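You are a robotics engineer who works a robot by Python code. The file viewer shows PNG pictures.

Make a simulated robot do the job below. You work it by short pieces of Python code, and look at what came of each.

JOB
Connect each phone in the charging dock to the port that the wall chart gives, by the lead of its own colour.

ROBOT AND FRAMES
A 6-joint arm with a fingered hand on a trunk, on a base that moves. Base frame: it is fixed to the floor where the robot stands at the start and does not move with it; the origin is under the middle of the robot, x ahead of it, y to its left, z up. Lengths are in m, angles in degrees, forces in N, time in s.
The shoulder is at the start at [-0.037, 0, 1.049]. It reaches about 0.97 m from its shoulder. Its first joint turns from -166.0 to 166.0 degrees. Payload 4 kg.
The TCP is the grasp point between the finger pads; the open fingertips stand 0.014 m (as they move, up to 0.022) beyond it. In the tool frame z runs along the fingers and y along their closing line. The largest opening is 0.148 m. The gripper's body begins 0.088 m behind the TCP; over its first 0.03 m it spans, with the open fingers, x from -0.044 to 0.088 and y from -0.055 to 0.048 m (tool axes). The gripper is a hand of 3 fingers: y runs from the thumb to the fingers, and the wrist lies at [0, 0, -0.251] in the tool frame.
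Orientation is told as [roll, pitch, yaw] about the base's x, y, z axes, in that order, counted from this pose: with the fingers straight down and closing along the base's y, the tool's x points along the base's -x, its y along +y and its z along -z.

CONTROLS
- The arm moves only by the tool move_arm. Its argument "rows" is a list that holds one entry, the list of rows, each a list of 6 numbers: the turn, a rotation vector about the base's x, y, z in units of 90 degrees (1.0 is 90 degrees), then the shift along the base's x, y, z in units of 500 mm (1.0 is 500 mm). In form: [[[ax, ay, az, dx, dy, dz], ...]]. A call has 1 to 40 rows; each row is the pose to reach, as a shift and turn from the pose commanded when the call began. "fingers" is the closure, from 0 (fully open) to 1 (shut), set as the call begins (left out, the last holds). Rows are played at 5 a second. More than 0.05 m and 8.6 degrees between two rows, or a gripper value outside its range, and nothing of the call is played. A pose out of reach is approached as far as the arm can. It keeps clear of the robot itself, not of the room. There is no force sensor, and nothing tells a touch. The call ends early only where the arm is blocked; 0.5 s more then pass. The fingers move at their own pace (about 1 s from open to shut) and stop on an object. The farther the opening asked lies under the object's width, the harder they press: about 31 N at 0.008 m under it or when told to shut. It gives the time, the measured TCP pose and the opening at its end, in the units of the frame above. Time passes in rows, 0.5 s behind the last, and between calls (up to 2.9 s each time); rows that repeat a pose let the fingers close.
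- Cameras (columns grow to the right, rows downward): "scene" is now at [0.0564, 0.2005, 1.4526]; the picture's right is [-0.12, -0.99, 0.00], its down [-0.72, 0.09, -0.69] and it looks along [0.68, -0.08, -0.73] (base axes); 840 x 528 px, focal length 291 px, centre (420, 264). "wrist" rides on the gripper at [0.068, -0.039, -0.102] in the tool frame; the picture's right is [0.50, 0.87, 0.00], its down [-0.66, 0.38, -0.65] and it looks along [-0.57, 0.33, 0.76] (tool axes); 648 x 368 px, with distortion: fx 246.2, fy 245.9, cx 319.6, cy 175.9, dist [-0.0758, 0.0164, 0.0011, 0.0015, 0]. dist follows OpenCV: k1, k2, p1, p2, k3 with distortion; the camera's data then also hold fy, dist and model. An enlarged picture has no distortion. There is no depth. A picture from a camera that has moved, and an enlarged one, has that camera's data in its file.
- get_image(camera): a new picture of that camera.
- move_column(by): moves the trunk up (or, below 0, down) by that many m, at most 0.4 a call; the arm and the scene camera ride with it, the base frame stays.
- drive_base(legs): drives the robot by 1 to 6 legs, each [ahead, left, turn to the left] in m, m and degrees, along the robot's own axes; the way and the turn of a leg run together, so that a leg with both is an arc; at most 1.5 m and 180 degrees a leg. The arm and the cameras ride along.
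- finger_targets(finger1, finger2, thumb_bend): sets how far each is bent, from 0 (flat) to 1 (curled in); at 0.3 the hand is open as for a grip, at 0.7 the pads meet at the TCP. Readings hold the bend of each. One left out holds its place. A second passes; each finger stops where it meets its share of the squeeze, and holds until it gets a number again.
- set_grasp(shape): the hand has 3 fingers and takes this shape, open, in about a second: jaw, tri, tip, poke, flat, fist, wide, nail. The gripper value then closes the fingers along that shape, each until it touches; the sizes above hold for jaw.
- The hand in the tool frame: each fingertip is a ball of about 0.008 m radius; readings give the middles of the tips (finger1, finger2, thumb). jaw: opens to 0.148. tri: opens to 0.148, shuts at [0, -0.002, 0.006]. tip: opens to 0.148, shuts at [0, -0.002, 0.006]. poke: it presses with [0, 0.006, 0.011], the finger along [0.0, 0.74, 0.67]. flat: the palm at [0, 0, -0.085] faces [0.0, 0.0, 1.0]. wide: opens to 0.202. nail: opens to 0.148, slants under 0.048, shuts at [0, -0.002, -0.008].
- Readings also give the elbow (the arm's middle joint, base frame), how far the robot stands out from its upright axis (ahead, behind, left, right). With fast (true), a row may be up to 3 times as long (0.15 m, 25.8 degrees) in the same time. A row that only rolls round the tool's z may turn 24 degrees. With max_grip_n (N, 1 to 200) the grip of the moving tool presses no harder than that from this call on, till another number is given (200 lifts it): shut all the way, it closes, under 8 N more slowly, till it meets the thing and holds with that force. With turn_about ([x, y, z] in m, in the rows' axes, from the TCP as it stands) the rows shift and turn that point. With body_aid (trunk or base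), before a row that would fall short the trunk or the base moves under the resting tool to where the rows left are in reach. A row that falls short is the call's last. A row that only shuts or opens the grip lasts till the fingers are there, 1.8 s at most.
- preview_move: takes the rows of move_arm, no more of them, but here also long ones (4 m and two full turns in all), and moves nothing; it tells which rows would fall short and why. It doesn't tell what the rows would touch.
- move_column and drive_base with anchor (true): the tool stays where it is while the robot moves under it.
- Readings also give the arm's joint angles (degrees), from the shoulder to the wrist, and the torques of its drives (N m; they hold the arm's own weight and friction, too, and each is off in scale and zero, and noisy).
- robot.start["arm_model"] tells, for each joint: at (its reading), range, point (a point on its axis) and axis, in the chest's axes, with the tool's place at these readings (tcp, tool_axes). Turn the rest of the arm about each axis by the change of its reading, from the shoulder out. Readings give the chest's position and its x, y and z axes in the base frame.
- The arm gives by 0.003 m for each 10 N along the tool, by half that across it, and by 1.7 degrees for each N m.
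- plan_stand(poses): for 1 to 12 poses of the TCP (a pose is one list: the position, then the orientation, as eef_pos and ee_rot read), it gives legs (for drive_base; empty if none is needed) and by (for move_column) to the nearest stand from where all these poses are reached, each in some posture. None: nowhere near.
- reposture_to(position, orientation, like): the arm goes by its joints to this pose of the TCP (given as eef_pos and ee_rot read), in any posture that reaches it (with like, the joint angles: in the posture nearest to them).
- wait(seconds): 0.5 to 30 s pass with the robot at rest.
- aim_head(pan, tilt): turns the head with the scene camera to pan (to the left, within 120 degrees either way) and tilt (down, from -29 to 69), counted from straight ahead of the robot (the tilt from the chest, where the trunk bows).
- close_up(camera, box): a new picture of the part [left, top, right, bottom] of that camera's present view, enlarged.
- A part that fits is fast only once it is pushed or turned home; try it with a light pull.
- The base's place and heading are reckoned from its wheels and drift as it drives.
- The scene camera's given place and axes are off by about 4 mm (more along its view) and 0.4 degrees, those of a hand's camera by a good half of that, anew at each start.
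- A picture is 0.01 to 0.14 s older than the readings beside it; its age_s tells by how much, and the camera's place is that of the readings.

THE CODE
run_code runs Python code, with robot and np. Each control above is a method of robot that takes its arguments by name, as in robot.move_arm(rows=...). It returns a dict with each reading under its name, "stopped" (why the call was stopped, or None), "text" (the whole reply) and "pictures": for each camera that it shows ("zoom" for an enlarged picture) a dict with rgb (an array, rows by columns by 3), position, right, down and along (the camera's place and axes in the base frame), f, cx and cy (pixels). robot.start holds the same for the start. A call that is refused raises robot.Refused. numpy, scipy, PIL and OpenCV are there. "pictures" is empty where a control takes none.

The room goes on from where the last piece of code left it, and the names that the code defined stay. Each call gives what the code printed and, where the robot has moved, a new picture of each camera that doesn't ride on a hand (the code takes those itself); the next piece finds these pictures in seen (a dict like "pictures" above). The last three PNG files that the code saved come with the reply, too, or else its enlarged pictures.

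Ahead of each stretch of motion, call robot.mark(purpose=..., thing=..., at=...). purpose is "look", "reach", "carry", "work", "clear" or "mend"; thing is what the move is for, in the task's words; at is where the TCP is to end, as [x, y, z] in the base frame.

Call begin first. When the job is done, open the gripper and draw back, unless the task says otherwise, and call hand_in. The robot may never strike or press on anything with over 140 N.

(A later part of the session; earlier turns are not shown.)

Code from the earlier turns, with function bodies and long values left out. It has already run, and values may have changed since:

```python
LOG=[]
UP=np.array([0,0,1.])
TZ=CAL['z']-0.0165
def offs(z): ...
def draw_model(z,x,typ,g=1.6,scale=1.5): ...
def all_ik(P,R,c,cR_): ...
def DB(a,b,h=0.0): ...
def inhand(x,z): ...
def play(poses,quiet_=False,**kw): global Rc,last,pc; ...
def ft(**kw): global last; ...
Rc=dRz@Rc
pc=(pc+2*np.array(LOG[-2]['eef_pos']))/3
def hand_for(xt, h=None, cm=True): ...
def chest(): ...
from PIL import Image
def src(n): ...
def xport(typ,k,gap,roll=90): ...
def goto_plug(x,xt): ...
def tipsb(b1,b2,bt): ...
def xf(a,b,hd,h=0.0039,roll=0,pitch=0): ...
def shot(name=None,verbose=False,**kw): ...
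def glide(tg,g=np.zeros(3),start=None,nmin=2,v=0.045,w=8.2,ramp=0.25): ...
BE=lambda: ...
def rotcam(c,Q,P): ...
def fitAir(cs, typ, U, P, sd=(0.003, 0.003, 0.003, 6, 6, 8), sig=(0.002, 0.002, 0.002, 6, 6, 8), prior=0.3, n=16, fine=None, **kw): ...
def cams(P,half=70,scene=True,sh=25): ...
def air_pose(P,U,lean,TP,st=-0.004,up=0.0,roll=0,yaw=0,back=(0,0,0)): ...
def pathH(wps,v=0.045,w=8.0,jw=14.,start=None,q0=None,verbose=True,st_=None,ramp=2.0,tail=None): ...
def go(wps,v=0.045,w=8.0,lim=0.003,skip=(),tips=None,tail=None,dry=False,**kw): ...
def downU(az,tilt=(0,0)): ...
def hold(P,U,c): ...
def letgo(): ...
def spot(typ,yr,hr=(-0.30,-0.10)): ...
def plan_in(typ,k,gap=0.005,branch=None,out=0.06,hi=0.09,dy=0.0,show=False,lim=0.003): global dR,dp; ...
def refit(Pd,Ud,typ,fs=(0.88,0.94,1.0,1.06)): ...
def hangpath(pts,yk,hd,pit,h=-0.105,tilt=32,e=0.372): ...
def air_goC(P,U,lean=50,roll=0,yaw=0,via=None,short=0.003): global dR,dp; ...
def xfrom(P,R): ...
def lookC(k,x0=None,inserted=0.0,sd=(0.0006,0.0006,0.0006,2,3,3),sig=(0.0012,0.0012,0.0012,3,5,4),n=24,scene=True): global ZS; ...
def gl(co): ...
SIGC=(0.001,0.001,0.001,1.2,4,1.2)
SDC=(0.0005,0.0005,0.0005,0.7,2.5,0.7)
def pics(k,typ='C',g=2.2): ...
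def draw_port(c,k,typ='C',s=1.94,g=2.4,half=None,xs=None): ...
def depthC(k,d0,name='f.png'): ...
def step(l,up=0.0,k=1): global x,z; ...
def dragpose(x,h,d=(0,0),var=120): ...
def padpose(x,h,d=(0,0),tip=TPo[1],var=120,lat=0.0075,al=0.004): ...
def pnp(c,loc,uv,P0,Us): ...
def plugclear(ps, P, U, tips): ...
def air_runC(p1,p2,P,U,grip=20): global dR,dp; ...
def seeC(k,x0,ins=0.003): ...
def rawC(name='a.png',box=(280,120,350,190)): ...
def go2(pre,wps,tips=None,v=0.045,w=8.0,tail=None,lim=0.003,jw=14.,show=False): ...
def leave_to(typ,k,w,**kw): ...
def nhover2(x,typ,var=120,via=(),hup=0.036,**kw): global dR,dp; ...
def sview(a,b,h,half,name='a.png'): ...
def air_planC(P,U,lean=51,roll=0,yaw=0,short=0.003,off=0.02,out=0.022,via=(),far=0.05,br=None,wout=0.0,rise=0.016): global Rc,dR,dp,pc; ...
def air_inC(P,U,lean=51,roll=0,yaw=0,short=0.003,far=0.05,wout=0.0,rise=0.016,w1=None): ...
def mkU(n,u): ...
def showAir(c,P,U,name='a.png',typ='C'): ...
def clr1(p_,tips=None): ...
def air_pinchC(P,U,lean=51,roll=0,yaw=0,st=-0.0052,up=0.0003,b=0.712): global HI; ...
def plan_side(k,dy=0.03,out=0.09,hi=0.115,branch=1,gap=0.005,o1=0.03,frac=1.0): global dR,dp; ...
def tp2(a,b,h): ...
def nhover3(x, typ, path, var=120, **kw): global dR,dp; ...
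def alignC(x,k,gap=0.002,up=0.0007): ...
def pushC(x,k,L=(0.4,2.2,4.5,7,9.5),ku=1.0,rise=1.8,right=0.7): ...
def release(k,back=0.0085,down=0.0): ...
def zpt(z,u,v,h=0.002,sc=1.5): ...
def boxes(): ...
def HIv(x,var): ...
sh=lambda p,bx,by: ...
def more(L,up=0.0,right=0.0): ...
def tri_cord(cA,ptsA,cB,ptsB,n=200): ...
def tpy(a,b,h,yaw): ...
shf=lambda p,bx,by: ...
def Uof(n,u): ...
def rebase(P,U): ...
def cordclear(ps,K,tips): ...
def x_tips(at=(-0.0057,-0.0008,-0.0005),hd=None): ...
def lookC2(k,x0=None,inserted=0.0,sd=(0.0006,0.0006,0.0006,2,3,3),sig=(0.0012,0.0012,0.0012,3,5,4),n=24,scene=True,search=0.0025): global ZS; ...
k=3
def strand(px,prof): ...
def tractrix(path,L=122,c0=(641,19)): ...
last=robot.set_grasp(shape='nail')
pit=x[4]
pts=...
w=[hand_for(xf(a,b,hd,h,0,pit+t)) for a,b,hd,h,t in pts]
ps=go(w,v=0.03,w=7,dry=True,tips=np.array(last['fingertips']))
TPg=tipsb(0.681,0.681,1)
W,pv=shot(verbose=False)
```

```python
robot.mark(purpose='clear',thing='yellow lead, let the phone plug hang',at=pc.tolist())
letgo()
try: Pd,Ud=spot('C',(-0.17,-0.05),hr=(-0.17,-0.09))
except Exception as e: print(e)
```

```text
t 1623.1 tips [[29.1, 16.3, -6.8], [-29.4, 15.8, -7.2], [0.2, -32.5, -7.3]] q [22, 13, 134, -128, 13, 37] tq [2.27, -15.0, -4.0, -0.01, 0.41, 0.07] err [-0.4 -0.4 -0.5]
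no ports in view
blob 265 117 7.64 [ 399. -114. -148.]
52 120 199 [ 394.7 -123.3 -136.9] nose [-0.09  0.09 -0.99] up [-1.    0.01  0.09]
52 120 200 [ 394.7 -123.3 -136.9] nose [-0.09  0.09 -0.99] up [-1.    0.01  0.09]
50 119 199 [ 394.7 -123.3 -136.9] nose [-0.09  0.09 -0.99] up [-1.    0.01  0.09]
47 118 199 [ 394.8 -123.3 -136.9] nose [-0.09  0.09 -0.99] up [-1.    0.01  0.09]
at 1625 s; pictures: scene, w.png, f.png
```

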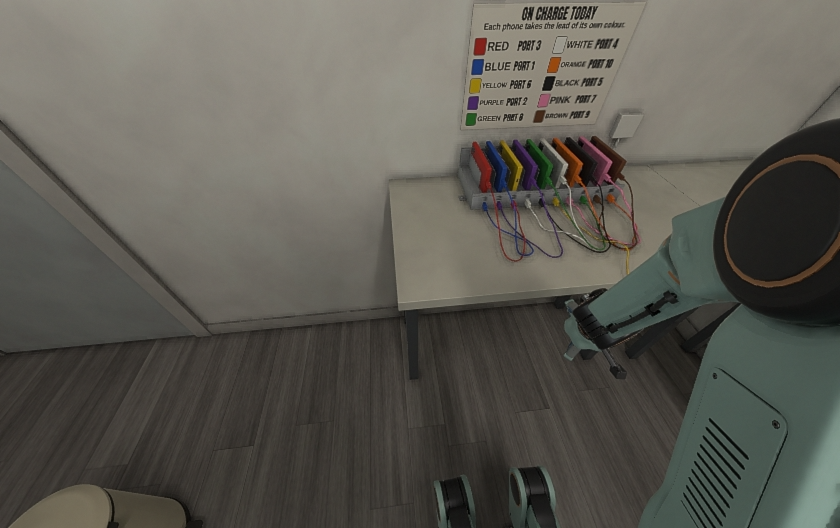

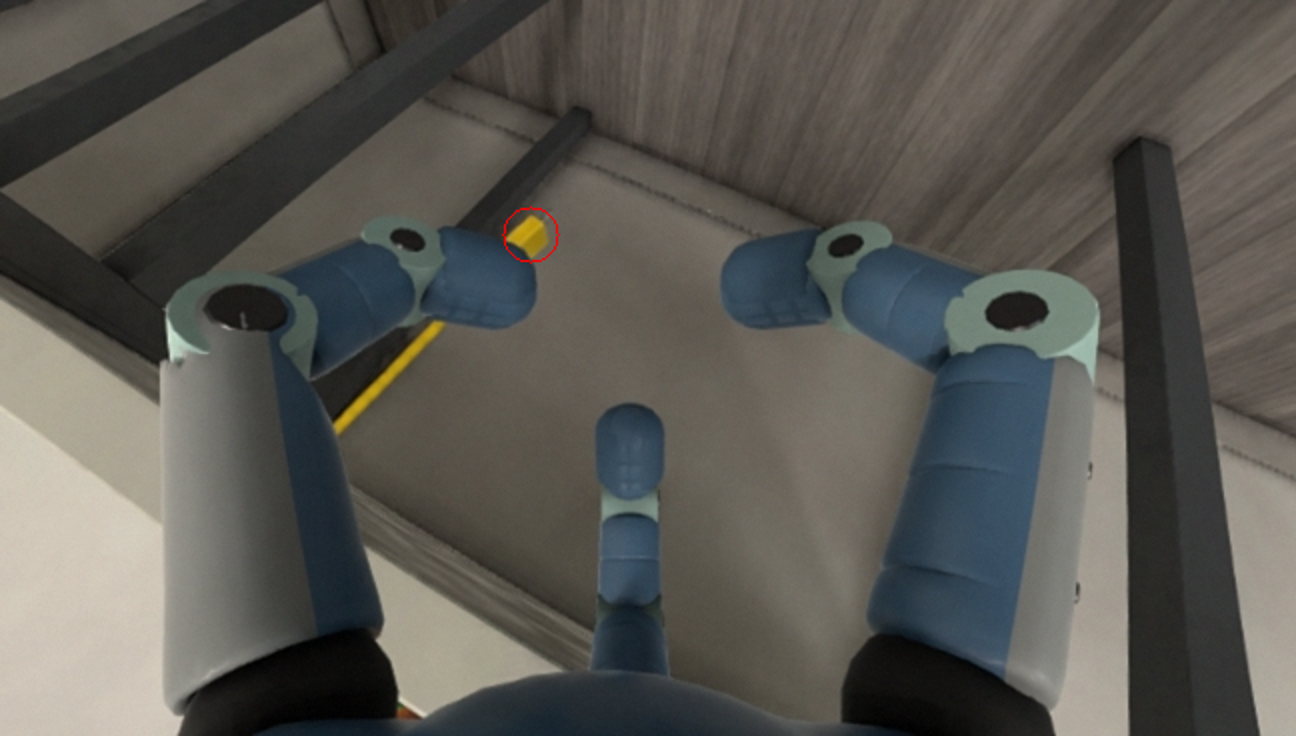

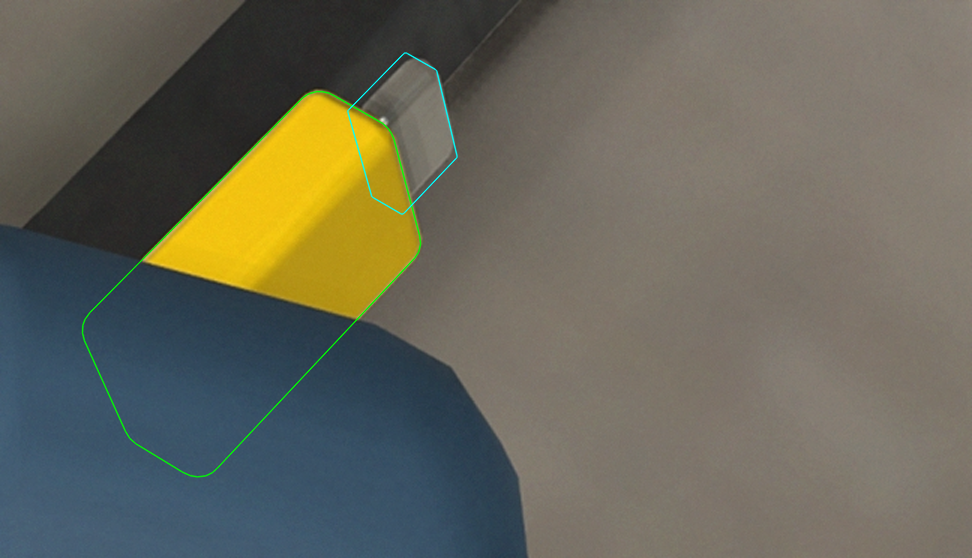

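```python
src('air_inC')
p1,p2=air_planC(Pd,Ud,lean=52,off=0,out=0,br=-1,short=0.004,far=0.045,rise=0.006,via=[DB(0.335,-0.085,-0.118)])
print(len(p1),len(p2));print([np.round(BE()@(p-[0,0,TZ])*1e3).astype(int).tolist() for p,R in p1+p2])
KC=[tuple(np.round(BE()@(Pd-[0,0,TZ])*1e3)),(404,-130,-70),(416,-135,0)]
print(cordclear(p1,KC,np.array(last['fingertips'])))
```

```text
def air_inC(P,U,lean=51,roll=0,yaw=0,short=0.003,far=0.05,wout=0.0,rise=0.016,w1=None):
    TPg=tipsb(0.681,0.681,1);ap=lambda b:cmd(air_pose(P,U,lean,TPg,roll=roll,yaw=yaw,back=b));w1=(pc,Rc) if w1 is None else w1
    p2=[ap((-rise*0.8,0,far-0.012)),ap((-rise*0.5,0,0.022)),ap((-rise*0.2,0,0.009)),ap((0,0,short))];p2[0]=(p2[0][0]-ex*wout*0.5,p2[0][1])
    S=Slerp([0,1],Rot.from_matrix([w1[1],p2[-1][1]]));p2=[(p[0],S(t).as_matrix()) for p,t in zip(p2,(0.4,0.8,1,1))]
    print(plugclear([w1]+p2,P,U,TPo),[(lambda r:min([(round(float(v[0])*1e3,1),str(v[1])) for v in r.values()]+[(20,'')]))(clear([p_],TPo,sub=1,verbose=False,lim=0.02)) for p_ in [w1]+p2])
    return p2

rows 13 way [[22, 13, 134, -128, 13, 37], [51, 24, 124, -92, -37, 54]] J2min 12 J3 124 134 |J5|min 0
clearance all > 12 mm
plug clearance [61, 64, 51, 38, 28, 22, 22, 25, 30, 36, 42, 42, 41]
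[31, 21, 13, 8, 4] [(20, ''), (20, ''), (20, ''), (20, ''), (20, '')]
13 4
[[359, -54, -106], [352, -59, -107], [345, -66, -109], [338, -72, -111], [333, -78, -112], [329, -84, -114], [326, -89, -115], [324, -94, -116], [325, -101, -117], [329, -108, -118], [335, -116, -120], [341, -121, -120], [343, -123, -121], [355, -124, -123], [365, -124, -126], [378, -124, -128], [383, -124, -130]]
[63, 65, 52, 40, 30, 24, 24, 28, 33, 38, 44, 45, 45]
at 1625 s; pictures: scene
```

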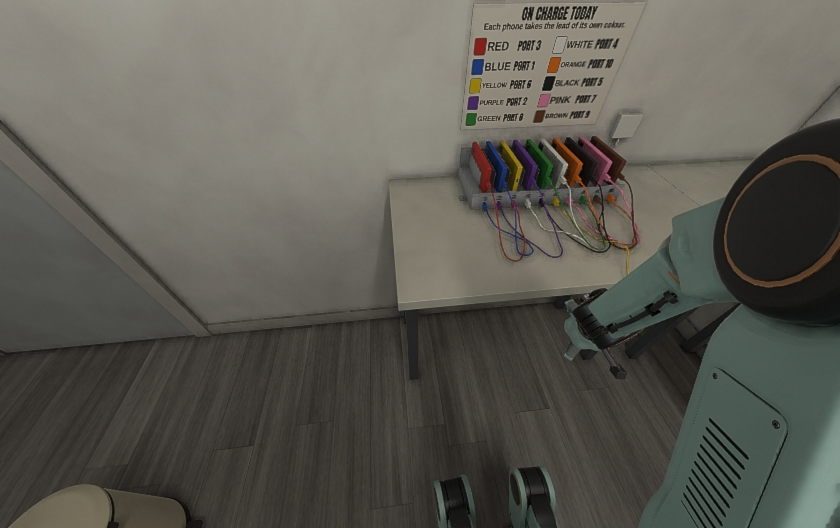

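```python
cA=cams(Pd,half=40,scene=False)[0];oA=np.array(cA['position']);dA=(Pd-oA)/np.linalg.norm(Pd-oA)
robot.mark(purpose='reach',thing='yellow lead, hanging phone plug',at=p2[-1][0].tolist())
play(p1,max_grip_n=20)
cB=cams(Pd,half=45,scene=False)[0]
cq=rotcam(cB,Ud.T,Pd);Image.fromarray(draw_model(cq,np.r_[Pd,0,0,90],'C',2.2)).save('f.png')
```

```text
no ports in view
t 1627.8 tips [[29.1, 16.3, -6.8], [-29.4, 15.8, -7.2], [0.2, -32.5, -7.3]] q [51, 24, 124, -92, -37, 55] tq [3.3, -17.62, -4.16, 0.47, -0.22, 0.05] err [-0.8 -0.3  0.8]
no ports in view
at 1628 s; pictures: scene, w.png, f.png
```

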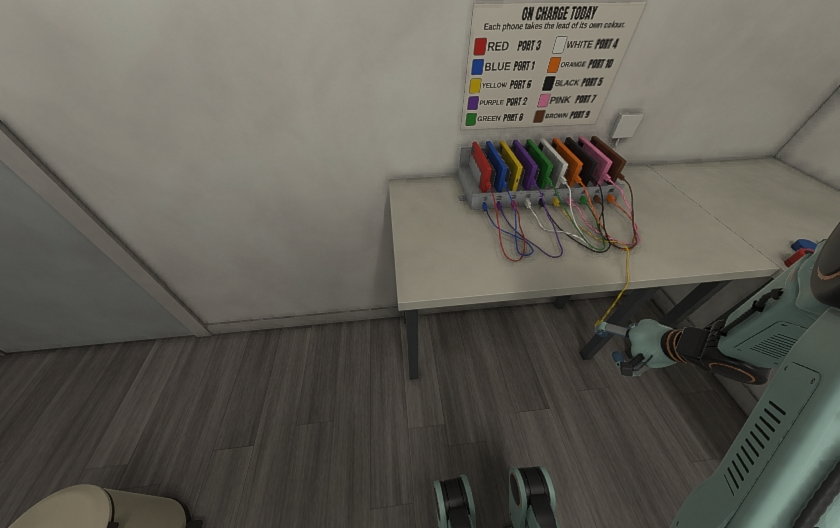

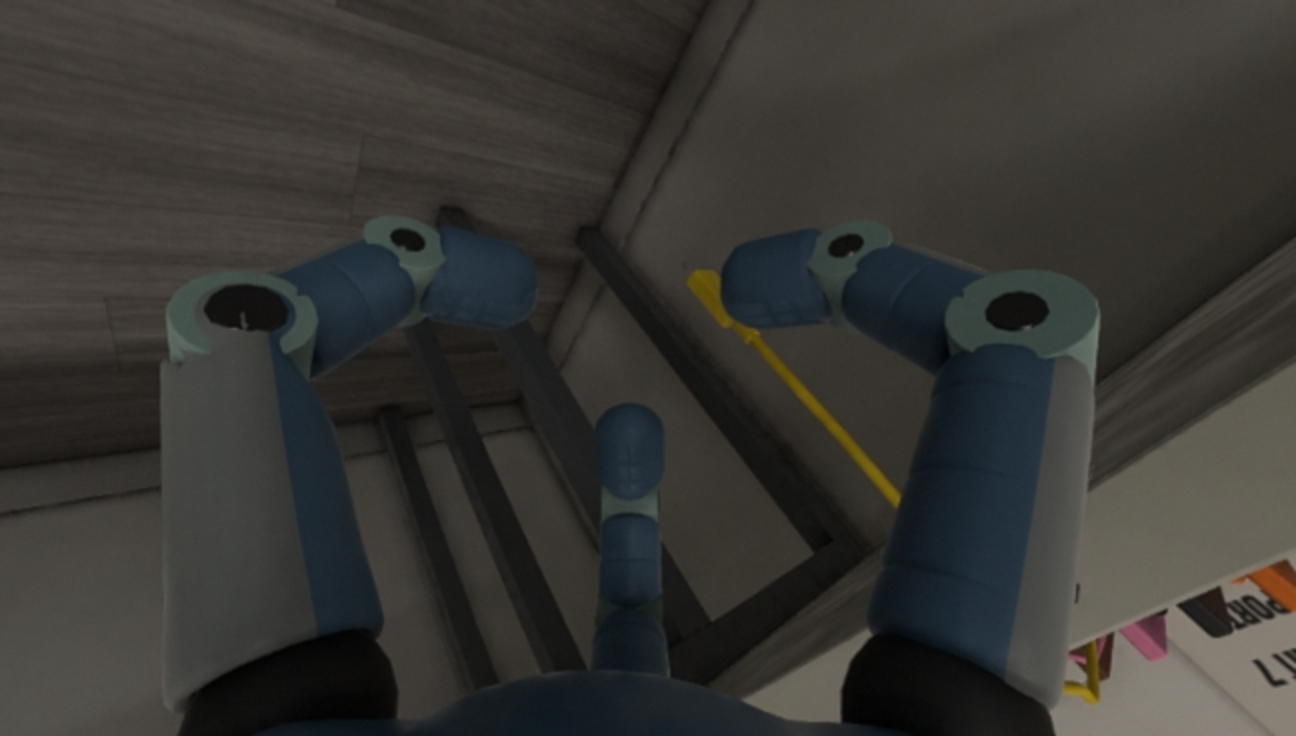

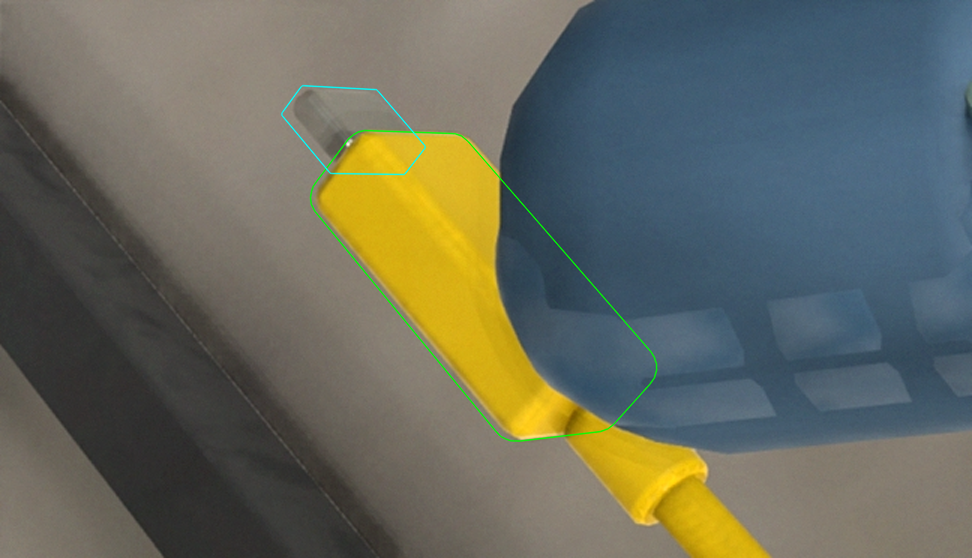

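```python
ft(finger1=0.62,finger2=0.62,thumb_bend=1.0)
if last['bend'][2]<0.95: ft(thumb_bend=1.0)
play([(pc,Rc)]+p2)
Pd,Ud=refit(Pd,Ud,'C');dp,dR=offs(cams(Pd,scene=False)[0]);print(dp)
```

```text
t 1629.1 bend [0.68, 0.68, 0.94] tips [[13.8, 7.6, 0.6], [-13.7, 7.8, 0.3], [-0.1, 11.7, -25.9]] 
t 1630.1 bend [0.62, 0.62, 1.0] tips [[19.3, 11.0, 6.0], [-20.1, 12.1, 6.4], [-0.1, 28.8, -38.1]] 
t 1631.5 tips [[19.3, 11.0, 6.0], [-18.7, 12.2, 6.4], [0.0, 27.9, -38.3]] q [46, 27, 118, -92, -34, 59] tq [3.8, -18.74, -4.06, 0.51, -0.27, 0.11] err [1.2 1.  0.5]
no ports in view
[143, 142, 142, 140]
fitJ C [ 396.08 -123.66 -136.59] [-27.7   0.   90. ] inl ['154/158'] sd [0.2  0.2  0.29] [0.2 0.4 0.4]
  plug frame: L [ -7.3  -1.9 -16.7] R [-7.4 -0.8 21.4] heights L,R [-138.5 -137.4] hand [-0.7 52.7  0.1]
air [ 396.1 -123.7 -136.6] nose [-0.08  0.07 -0.99] up [-1.    0.02  0.08] tips [[-7.4, -21.4, -0.8], [-7.3, 16.7, -1.9], [-52.6, -1.5, 12.6]] hand [-0.7 52.7  0.2]
no ports in view
[-0.0009 -0.0024  0.0002]
at 1632 s; pictures: scene, f.png, w.png
```

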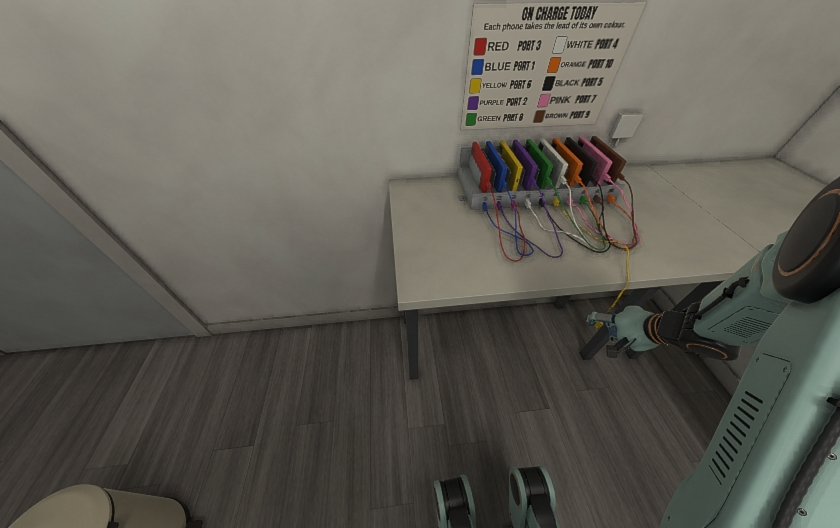

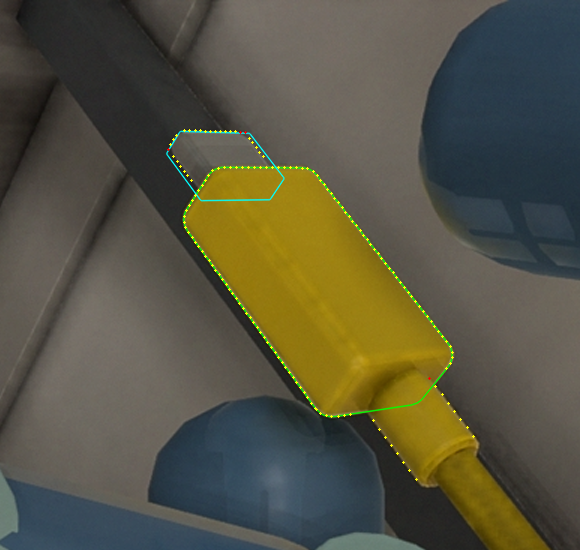

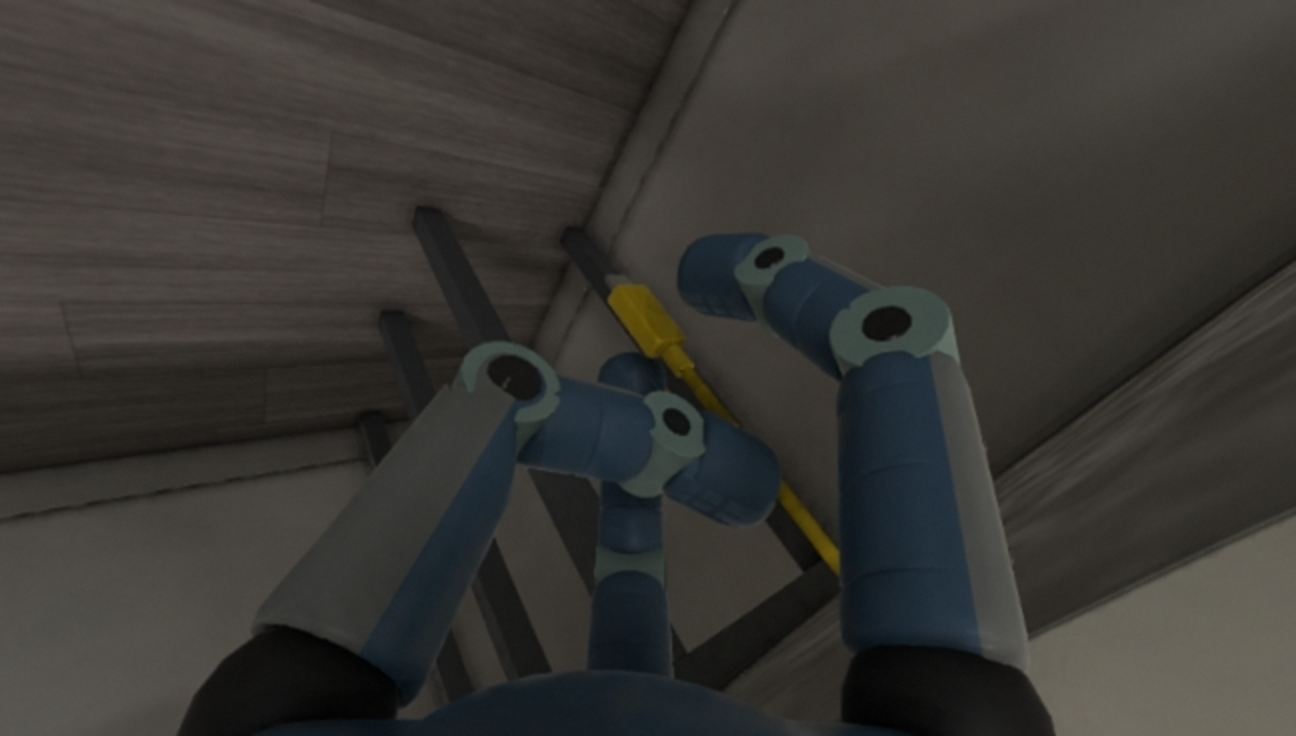

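```python
Pd,Ud=air_pinchC(Pd,Ud,lean=52,up=0.0012)
```

```text
t 1632.2 tips [[19.3, 11.0, 6.0], [-18.7, 12.2, 6.4], [0.0, 27.9, -38.3]] q [46, 27, 118, -90, -34, 57] tq [4.15, -19.01, -4.45, 0.37, -0.29, 0.18] err [0.8 1.1 0.4]
t 1633.5 bend [0.69, 0.7, 1.0] tips [[8.6, 2.1, 5.5], [-9.8, 1.6, 6.0], [0.0, 27.9, -38.3]] 
no ports in view
fitJ C [ 399.64 -121.69 -137.64] [-29.3   3.1  89.7] inl ['67/74'] sd [0.76 0.7  0.91] [0.5 0.6 0.8]
  plug frame: L [-8.   4.8 -6.6] R [-8.2  4.6 11.8] heights L,R [-133.3 -133.4] hand [-0.1 51.8  0.1]
air [ 393.6 -126.5 -142.2] nose [-0.13  0.1  -0.99] up [-0.99  0.    0.13] tips [[-8.2, -11.8, 4.6], [-8.0, 6.6, 4.8], [-58.4, -4.6, 14.2]] hand [ 1.5 48.7  0.6]
ray fix -3.4; tips at [-6.7 -0.8  2.2]
at 1633 s; pictures: scene, w.png, f.png
```

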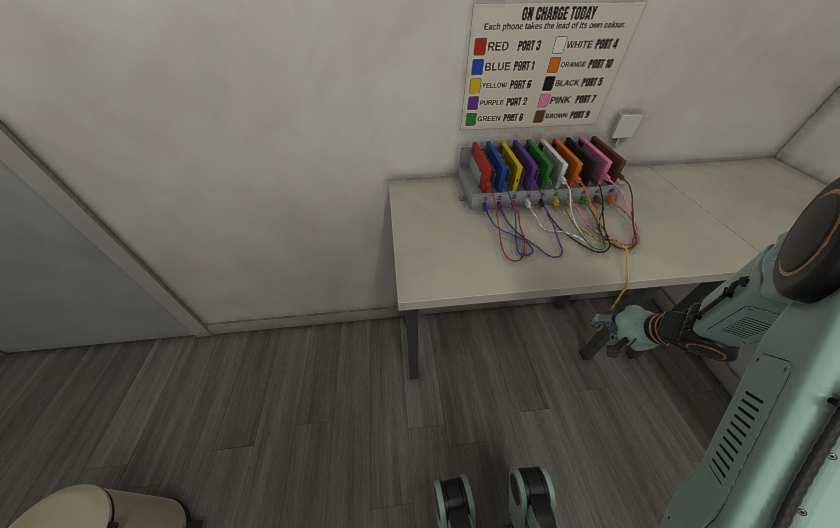

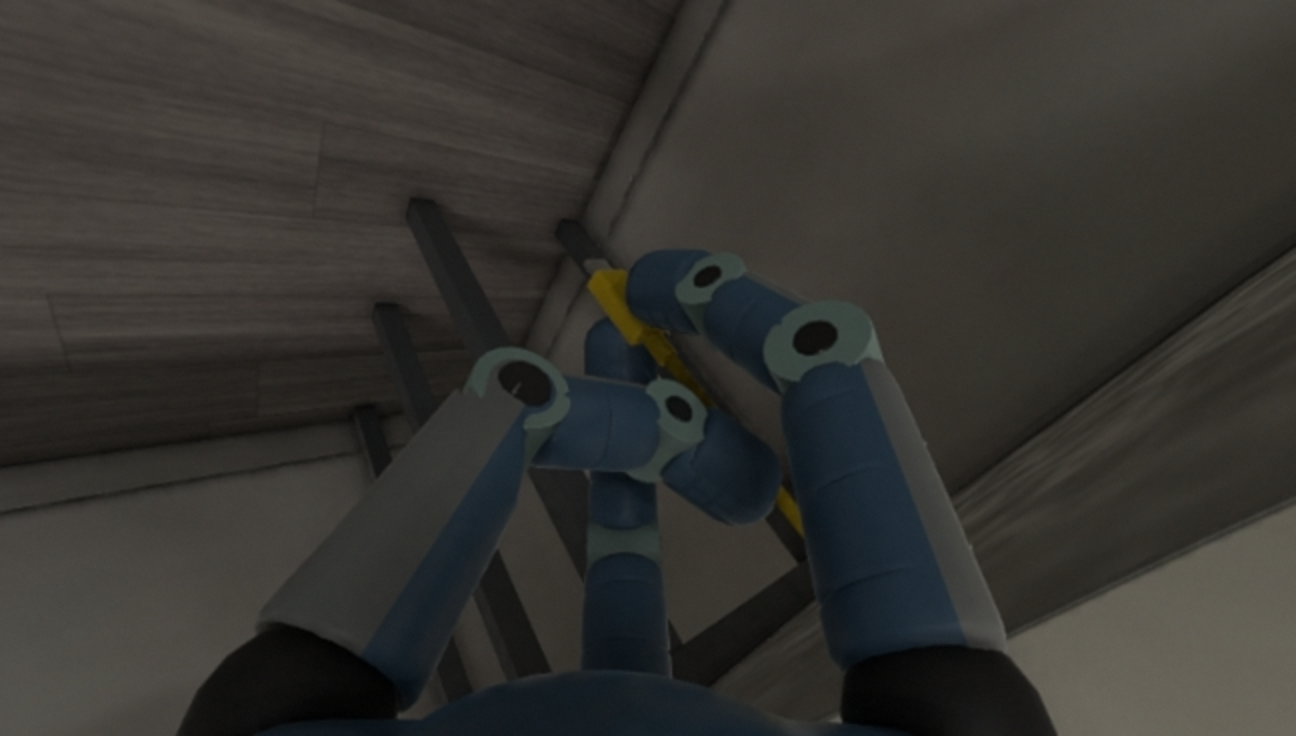

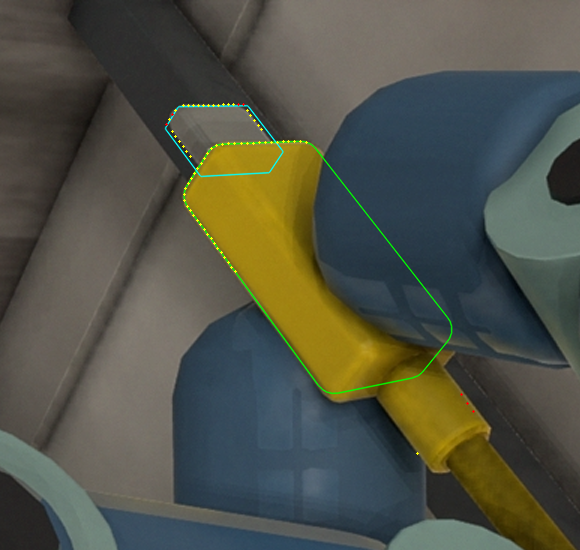

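```python
cs=cams(Pd,scene=False);o=np.array(cs[0]['position'])
for f_ in(0.955,0.975):
    P2,U2=fitAir(cs,'C',Ud,o+(Pd-o)*f_,sd=(0.0005,0.0005,0.0005,2,2,2),sig=(0.001,0.001,0.001,4,4,4));h2=hold(P2,U2,cs[0])
print([(l['t'],l.get('bend'),np.round(np.array(l['fingertips'])[:2]*1e3,1).tolist()) for l in LOG if 1580<l['t']<1589])
```

```text
no ports in view
fitJ C [ 390.02 -122.94 -139.84] [-27.   -0.8  91.4] inl ['77/80'] sd [0.41 0.41 0.56] [0.4 0.6 0.9]
  plug frame: L [-5.5  1.1 -9.3] R [-5.9  1.4  9.1] heights L,R [-138.4 -138.6] hand [ 1.5 48.7  0.6]
air [ 390.7 -124.2 -139.1] nose [-0.12  0.09 -0.99] up [-0.99  0.03  0.12] tips [[-5.9, -9.1, 1.4], [-5.5, 9.3, 1.1], [-56.1, -1.0, 10.1]] hand [ 0.7 49.4 -0.9]
ray fix 1.8; tips at [-6.5 -0.8  2.6]
fitJ C [ 391.73 -124.55 -140.98] [-27.1  -0.5  90.3] inl ['74/77'] sd [0.4  0.41 0.54] [0.4 0.6 0.7]
  plug frame: L [-6.7  2.9 -8.1] R [-7.1  2.8 10.3] heights L,R [-137.9 -138.2] hand [ 1.5 48.7  0.6]
air [ 392.1 -125.3 -140.6] nose [-0.12  0.09 -0.99] up [-0.99  0.01  0.13] tips [[-7.1, -10.3, 2.8], [-6.7, 8.1, 2.9], [-57.2, -2.5, 11.9]] hand [ 0.9 49.2  0.2]
ray fix -0.6; tips at [-6.6 -0.8  2.4]
[(1580.5, [0.62, 0.62, 1.0], [[20.9, 11.1, 6.1], [-19.8, 11.9, 5.2]]), (1581.8, [0.69, 0.7, 1.0], [[9.0, 2.5, 6.4], [-9.1, 1.7, 5.3]]), (1587.8, [0.69, 0.69, 1.0], [[8.4, 4.5, 6.1], [-8.0, 4.6, 6.0]]), (1588.8, [0.69, 0.69, 1.0], [[8.4, 4.5, 6.1], [-8.0, 4.6, 6.0]])]
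at 1633 s; pictures: w.png, f.png
```

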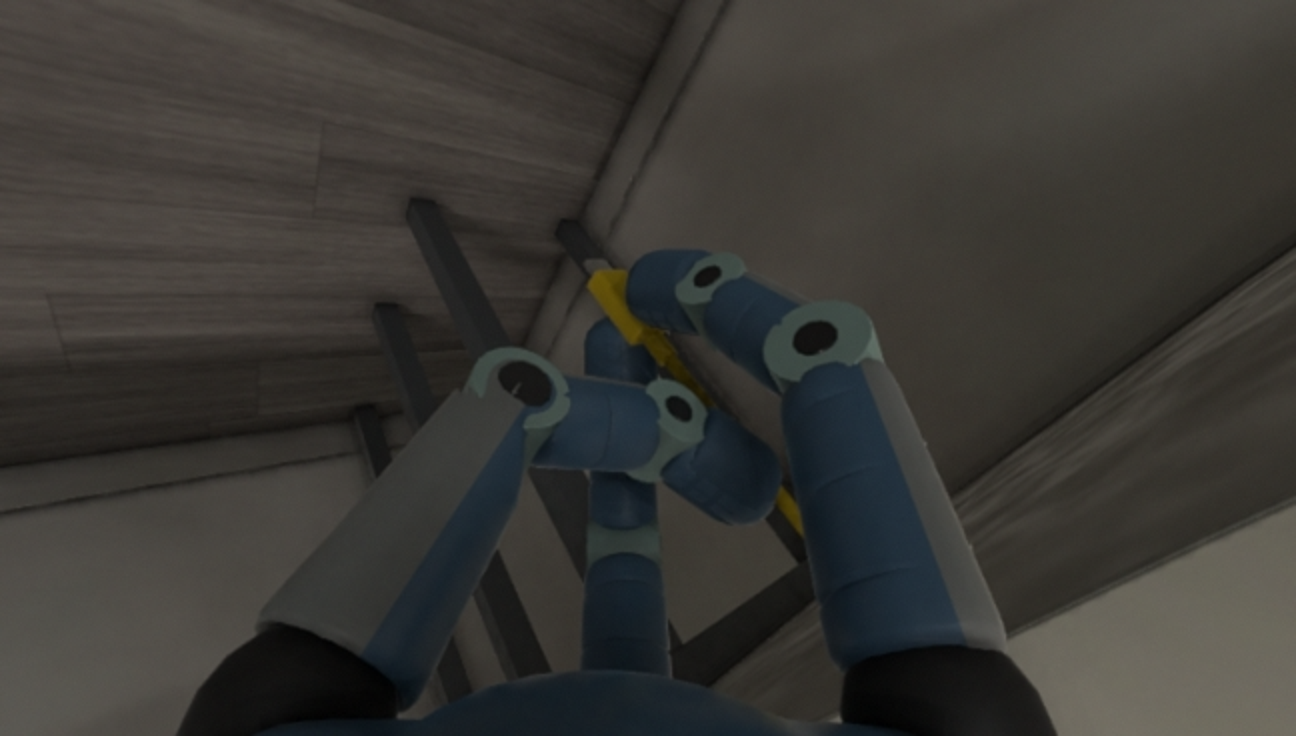

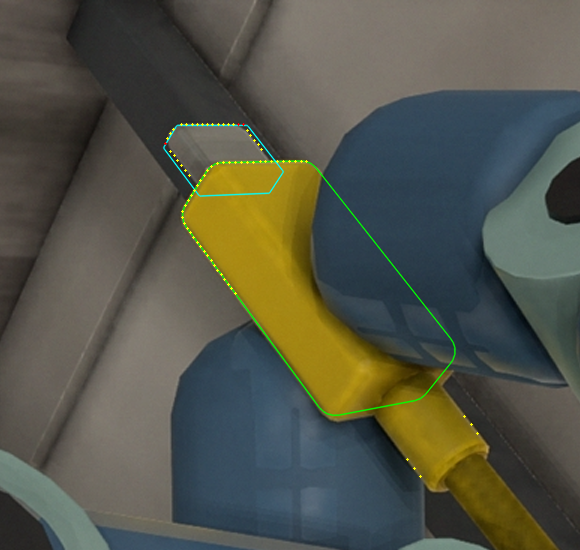

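```python
P2,U2=fitAir(cs,'C',Ud,o+(Pd-o)*0.96,sd=(0.0005,0.0005,0.0005,2,2,2),sig=(0.001,0.001,0.001,4,4,4));HI=hold(P2,U2,cs[0])
ps=plan_in('C',3,dy=0.05,branch=1,hi=0.125,lim=0.002,show=True)
```

```text
fitJ C [ 390.42 -123.35 -140.1 ] [-27.   -0.7  91.2] inl ['77/80'] sd [0.4  0.4  0.55] [0.4 0.6 0.8]
  plug frame: L [-5.7  1.6 -9. ] R [-6.2  1.7  9.4] heights L,R [-138.3 -138.5] hand [ 1.5 48.7  0.6]
air [ 391.  -124.5 -139.4] nose [-0.12  0.09 -0.99] up [-0.99  0.02  0.12] tips [[-6.2, -9.4, 1.7], [-5.7, 9.0, 1.6], [-56.4, -1.4, 10.6]] hand [ 0.8 49.4 -0.6]
ray fix 1.2; tips at [-6.5 -0.8  2.5]
branch [16, 24, 79, 45, 21, 129] vert False rows 28 clear 4.9 C4r J3max 139 ok True
branch [16, 24, 79, 45, 21, 129] vert True rows 37 clear 4.9 C4r J3max 128 ok True
[ 384. -124. -127.] [-0.11  0.1  -0.99] [ 46.  26. 120. -88. -34.  57.]
[ 374. -113. -112.] [-0.05  0.16 -0.99] [ 45.  21. 127. -73. -30.  57.]
[ 365. -100.  -90.] [ 0.03  0.21 -0.98] [ 41.  15. 133. -55. -25.  58.]
[359. -88. -64.] [ 0.15  0.25 -0.96] [ 37.   9. 137. -37. -20.  59.]
[355. -76. -32.] [ 0.3   0.27 -0.91] [ 33.   2. 139. -20. -15.  61.]
[357. -66.  -0.] [ 0.46  0.29 -0.84] [ 30.  -3. 139.  -5.  -9.  64.]
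[369. -57.  34.] [ 0.62  0.3  -0.73] [ 28.  -7. 137.   9.  -4.  67.]
[393. -49.  72.] [ 0.77  0.28 -0.58] [ 27. -10. 133.  21.   1.  71.]
[426. -40. 109.] [ 0.88  0.26 -0.4 ] [ 26. -11. 127.  31.   5.  77.]
[466. -29. 132.] [ 0.94  0.22 -0.25] [ 25.  -8. 120.  40.  10.  85.]
[511. -13. 132.] [ 0.98  0.16 -0.13] [ 24.  -3. 113.  46.  15.  94.]
[573.  10. 126.] [ 0.99  0.09 -0.05] [ 21.   5. 103.  50.  19. 108.]
[652.  28. 112.] [ 1.  0. -0.] [ 18.  16.  89.  51.  21. 122.]
[694.  29.  94.] [ 1. -0. -0.] [ 16.  23.  80.  45.  21. 128.]
at 1633 s; pictures: scene, f.png
```

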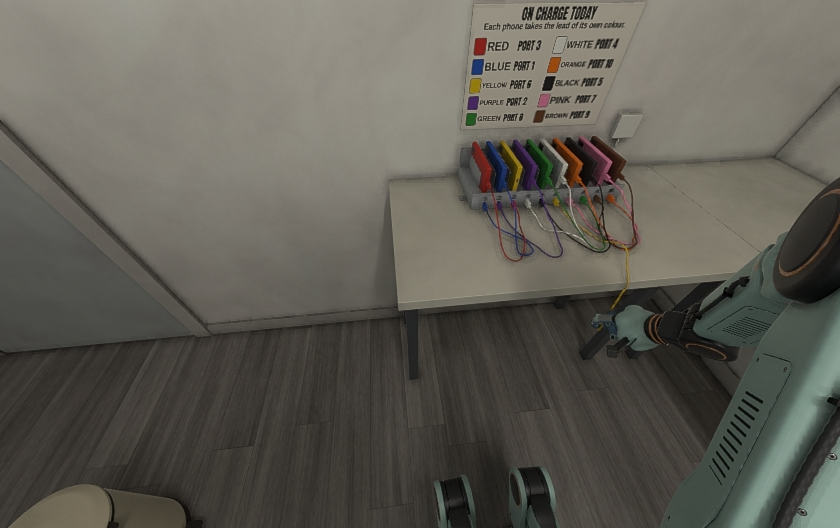

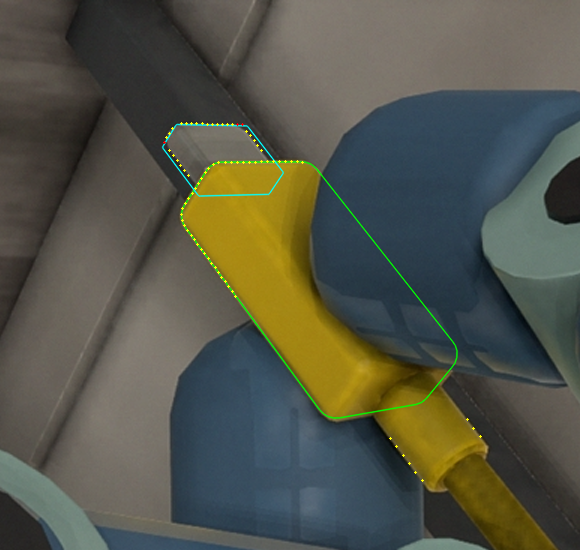

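```python
n_=len(ps);ps=[(p_+UP*0.003*np.clip((i-(n_-9))/8,0,1),R_) for i,(p_,R_) in enumerate(ps)]
robot.mark(purpose='carry',thing='yellow lead, plug to phone 3',at=ps[-1][0].tolist())
play(ps)
x0=x_tips(at=(-0.006,-0.0008,0.0015)); x,z=lookC2(k,x0=x0,sig=SIGC,sd=SDC)
```

```text
t 1639.6 tips [[8.9, 4.9, 6.0], [-7.5, 4.8, 6.3], [0.6, 26.8, -40.9]] q [16, 24, 79, 44, 21, 129] tq [2.0, -23.38, -7.91, 0.46, -0.44, 0.07] err [-0.6  0.3  0.6]
   tieE n 36 (12 horiz) score 0.38 shift [0.   0.05]
   tieE n 36 (12 horiz) score 0.33 shift [-0.09 -0.12]
fitJ C [705.52  30.3   84.55] [ 0.7  0.4 89.4] inl ['72/80', '20/27'] sd [0.04 0.11 0.12] [0.3 0.5 0.5]
  plug frame: L [-6.4  2.4 -6.3] R [-6.7  2.3 10.1] heights L,R [86.8 86.9] hand [28.5 49.4 -0. ]
  tip rel port: ahead -7.75 left 0.52 up 1.55 | yaw 0.7 pitch 0.4 roll 89.4
at 1640 s; pictures: scene, w.png, f.png, a.png
```

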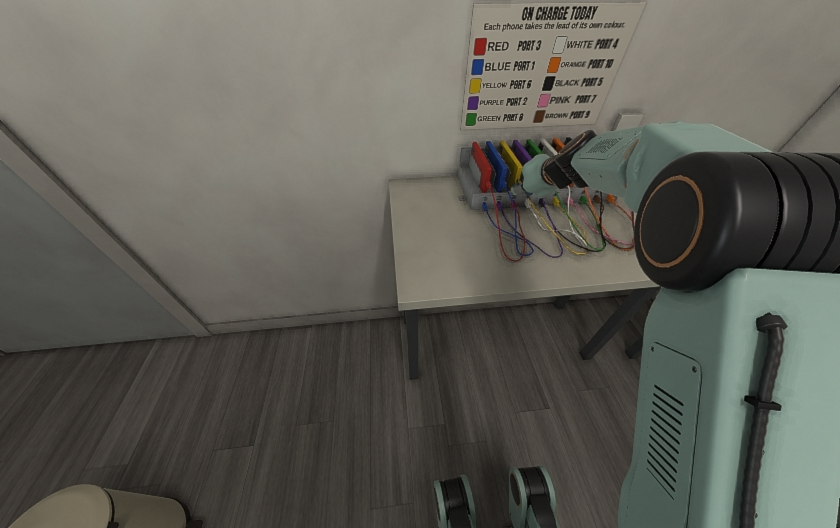

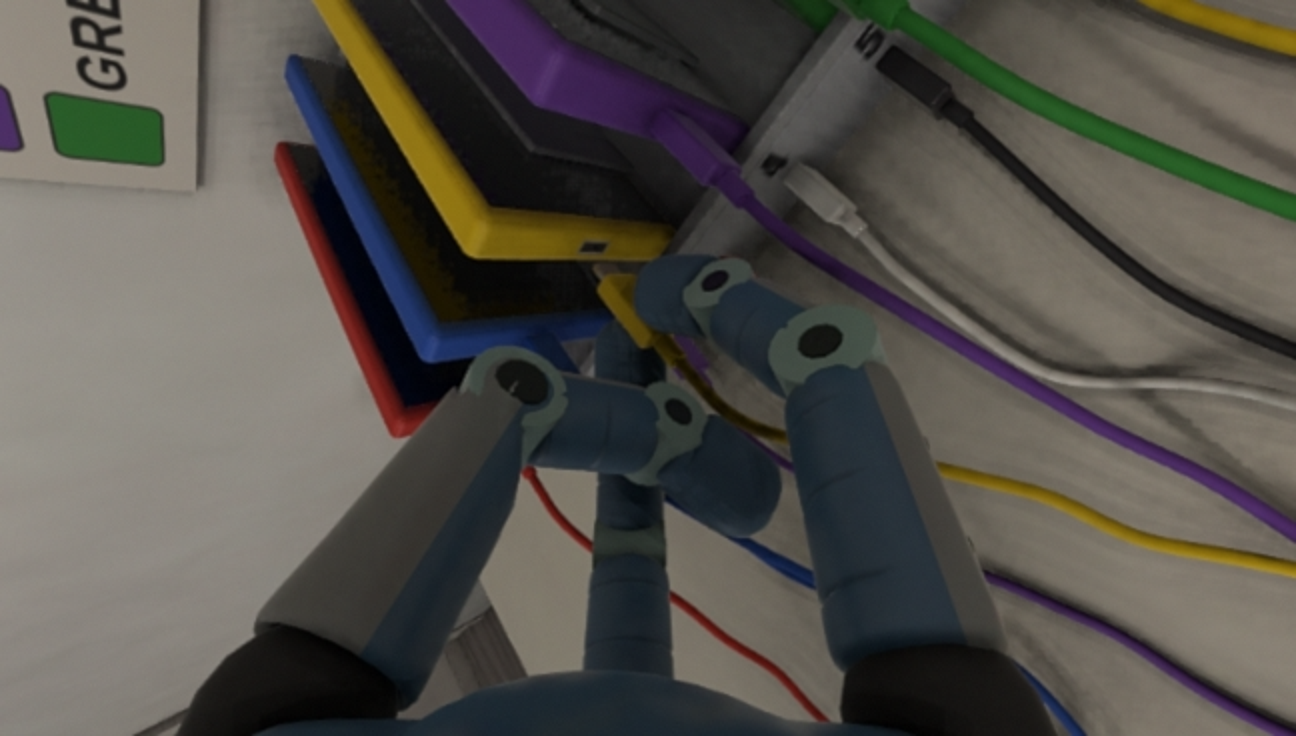

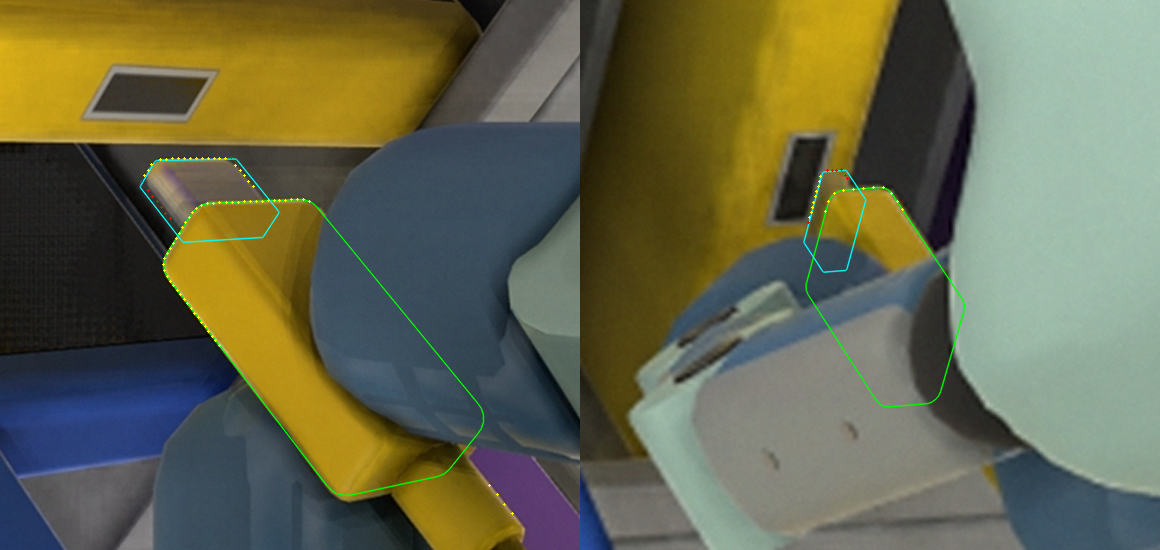

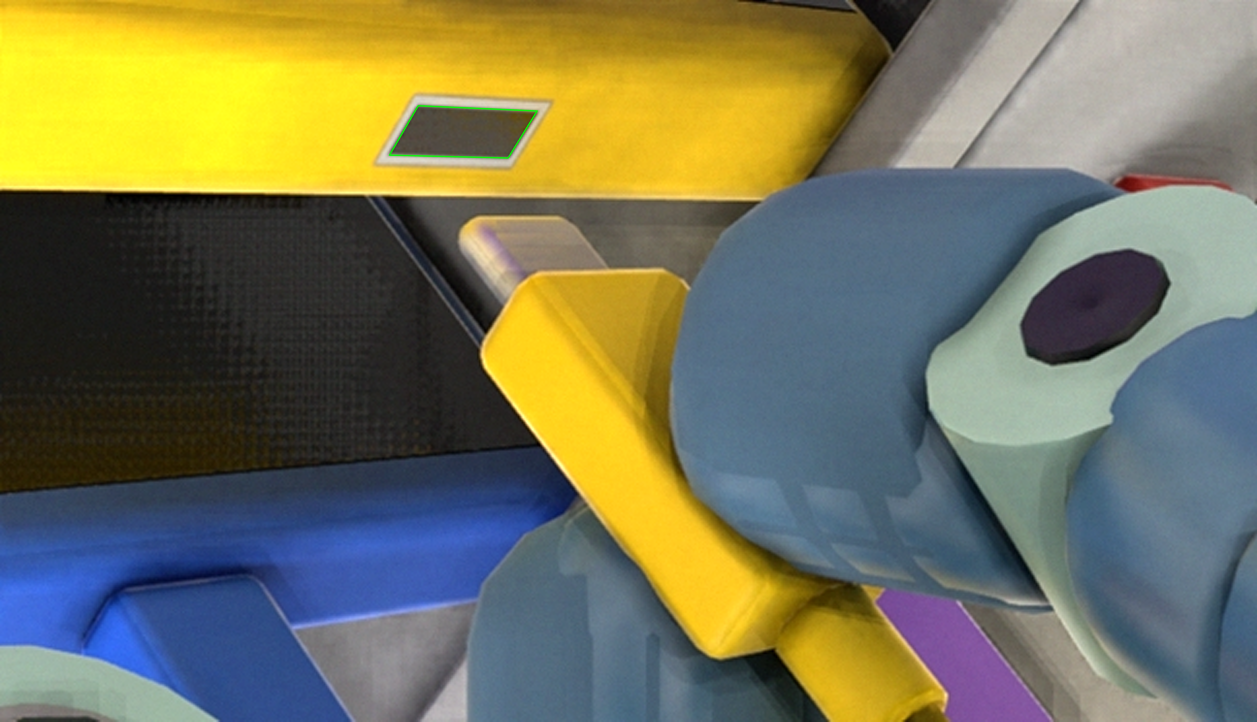

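```python
HI=inhand(x,z)
xt=xport('C',k,0.002);xt[2]+=0.0004;tg=goto_plug(x,xt);robot.mark(purpose='work',thing='yellow lead, plug into phone 3',at=tg[0].tolist());play(glide(tg,nmin=3)+[tg])
x,z=lookC2(k,sig=SIGC,sd=SDC)
```

```text
t 1640.5 tips [[8.9, 4.9, 6.0], [-7.5, 4.8, 6.3], [0.6, 26.8, -40.9]] q [16, 25, 77, 41, 22, 134] tq [2.54, -23.44, -8.22, 0.48, -0.47, 0.06] err [-0.3  0.   0.5]
   tieE n 8 (6 horiz) score 0.45 shift [-2.18  2.39]
   tieE n 14 (6 horiz) score 0.35 shift [ 0.26 -0.13]
fitJ C [711.57  29.94  83.24] [ 0.3  0.4 90.3] inl ['69/84', '23/29'] sd [0.04 0.13 0.13] [0.3 0.6 0.7]
  plug frame: L [-4.6 -0.1 -7.9] R [-5.   0.1  8.5] heights L,R [83.1 83.3] hand [27.6 49.2 -0. ]
  tip rel port: ahead -1.69 left 0.05 up 0.24 | yaw 0.3 pitch 0.4 roll 90.3
at 1641 s; pictures: scene, w.png, f.png, a.png
```

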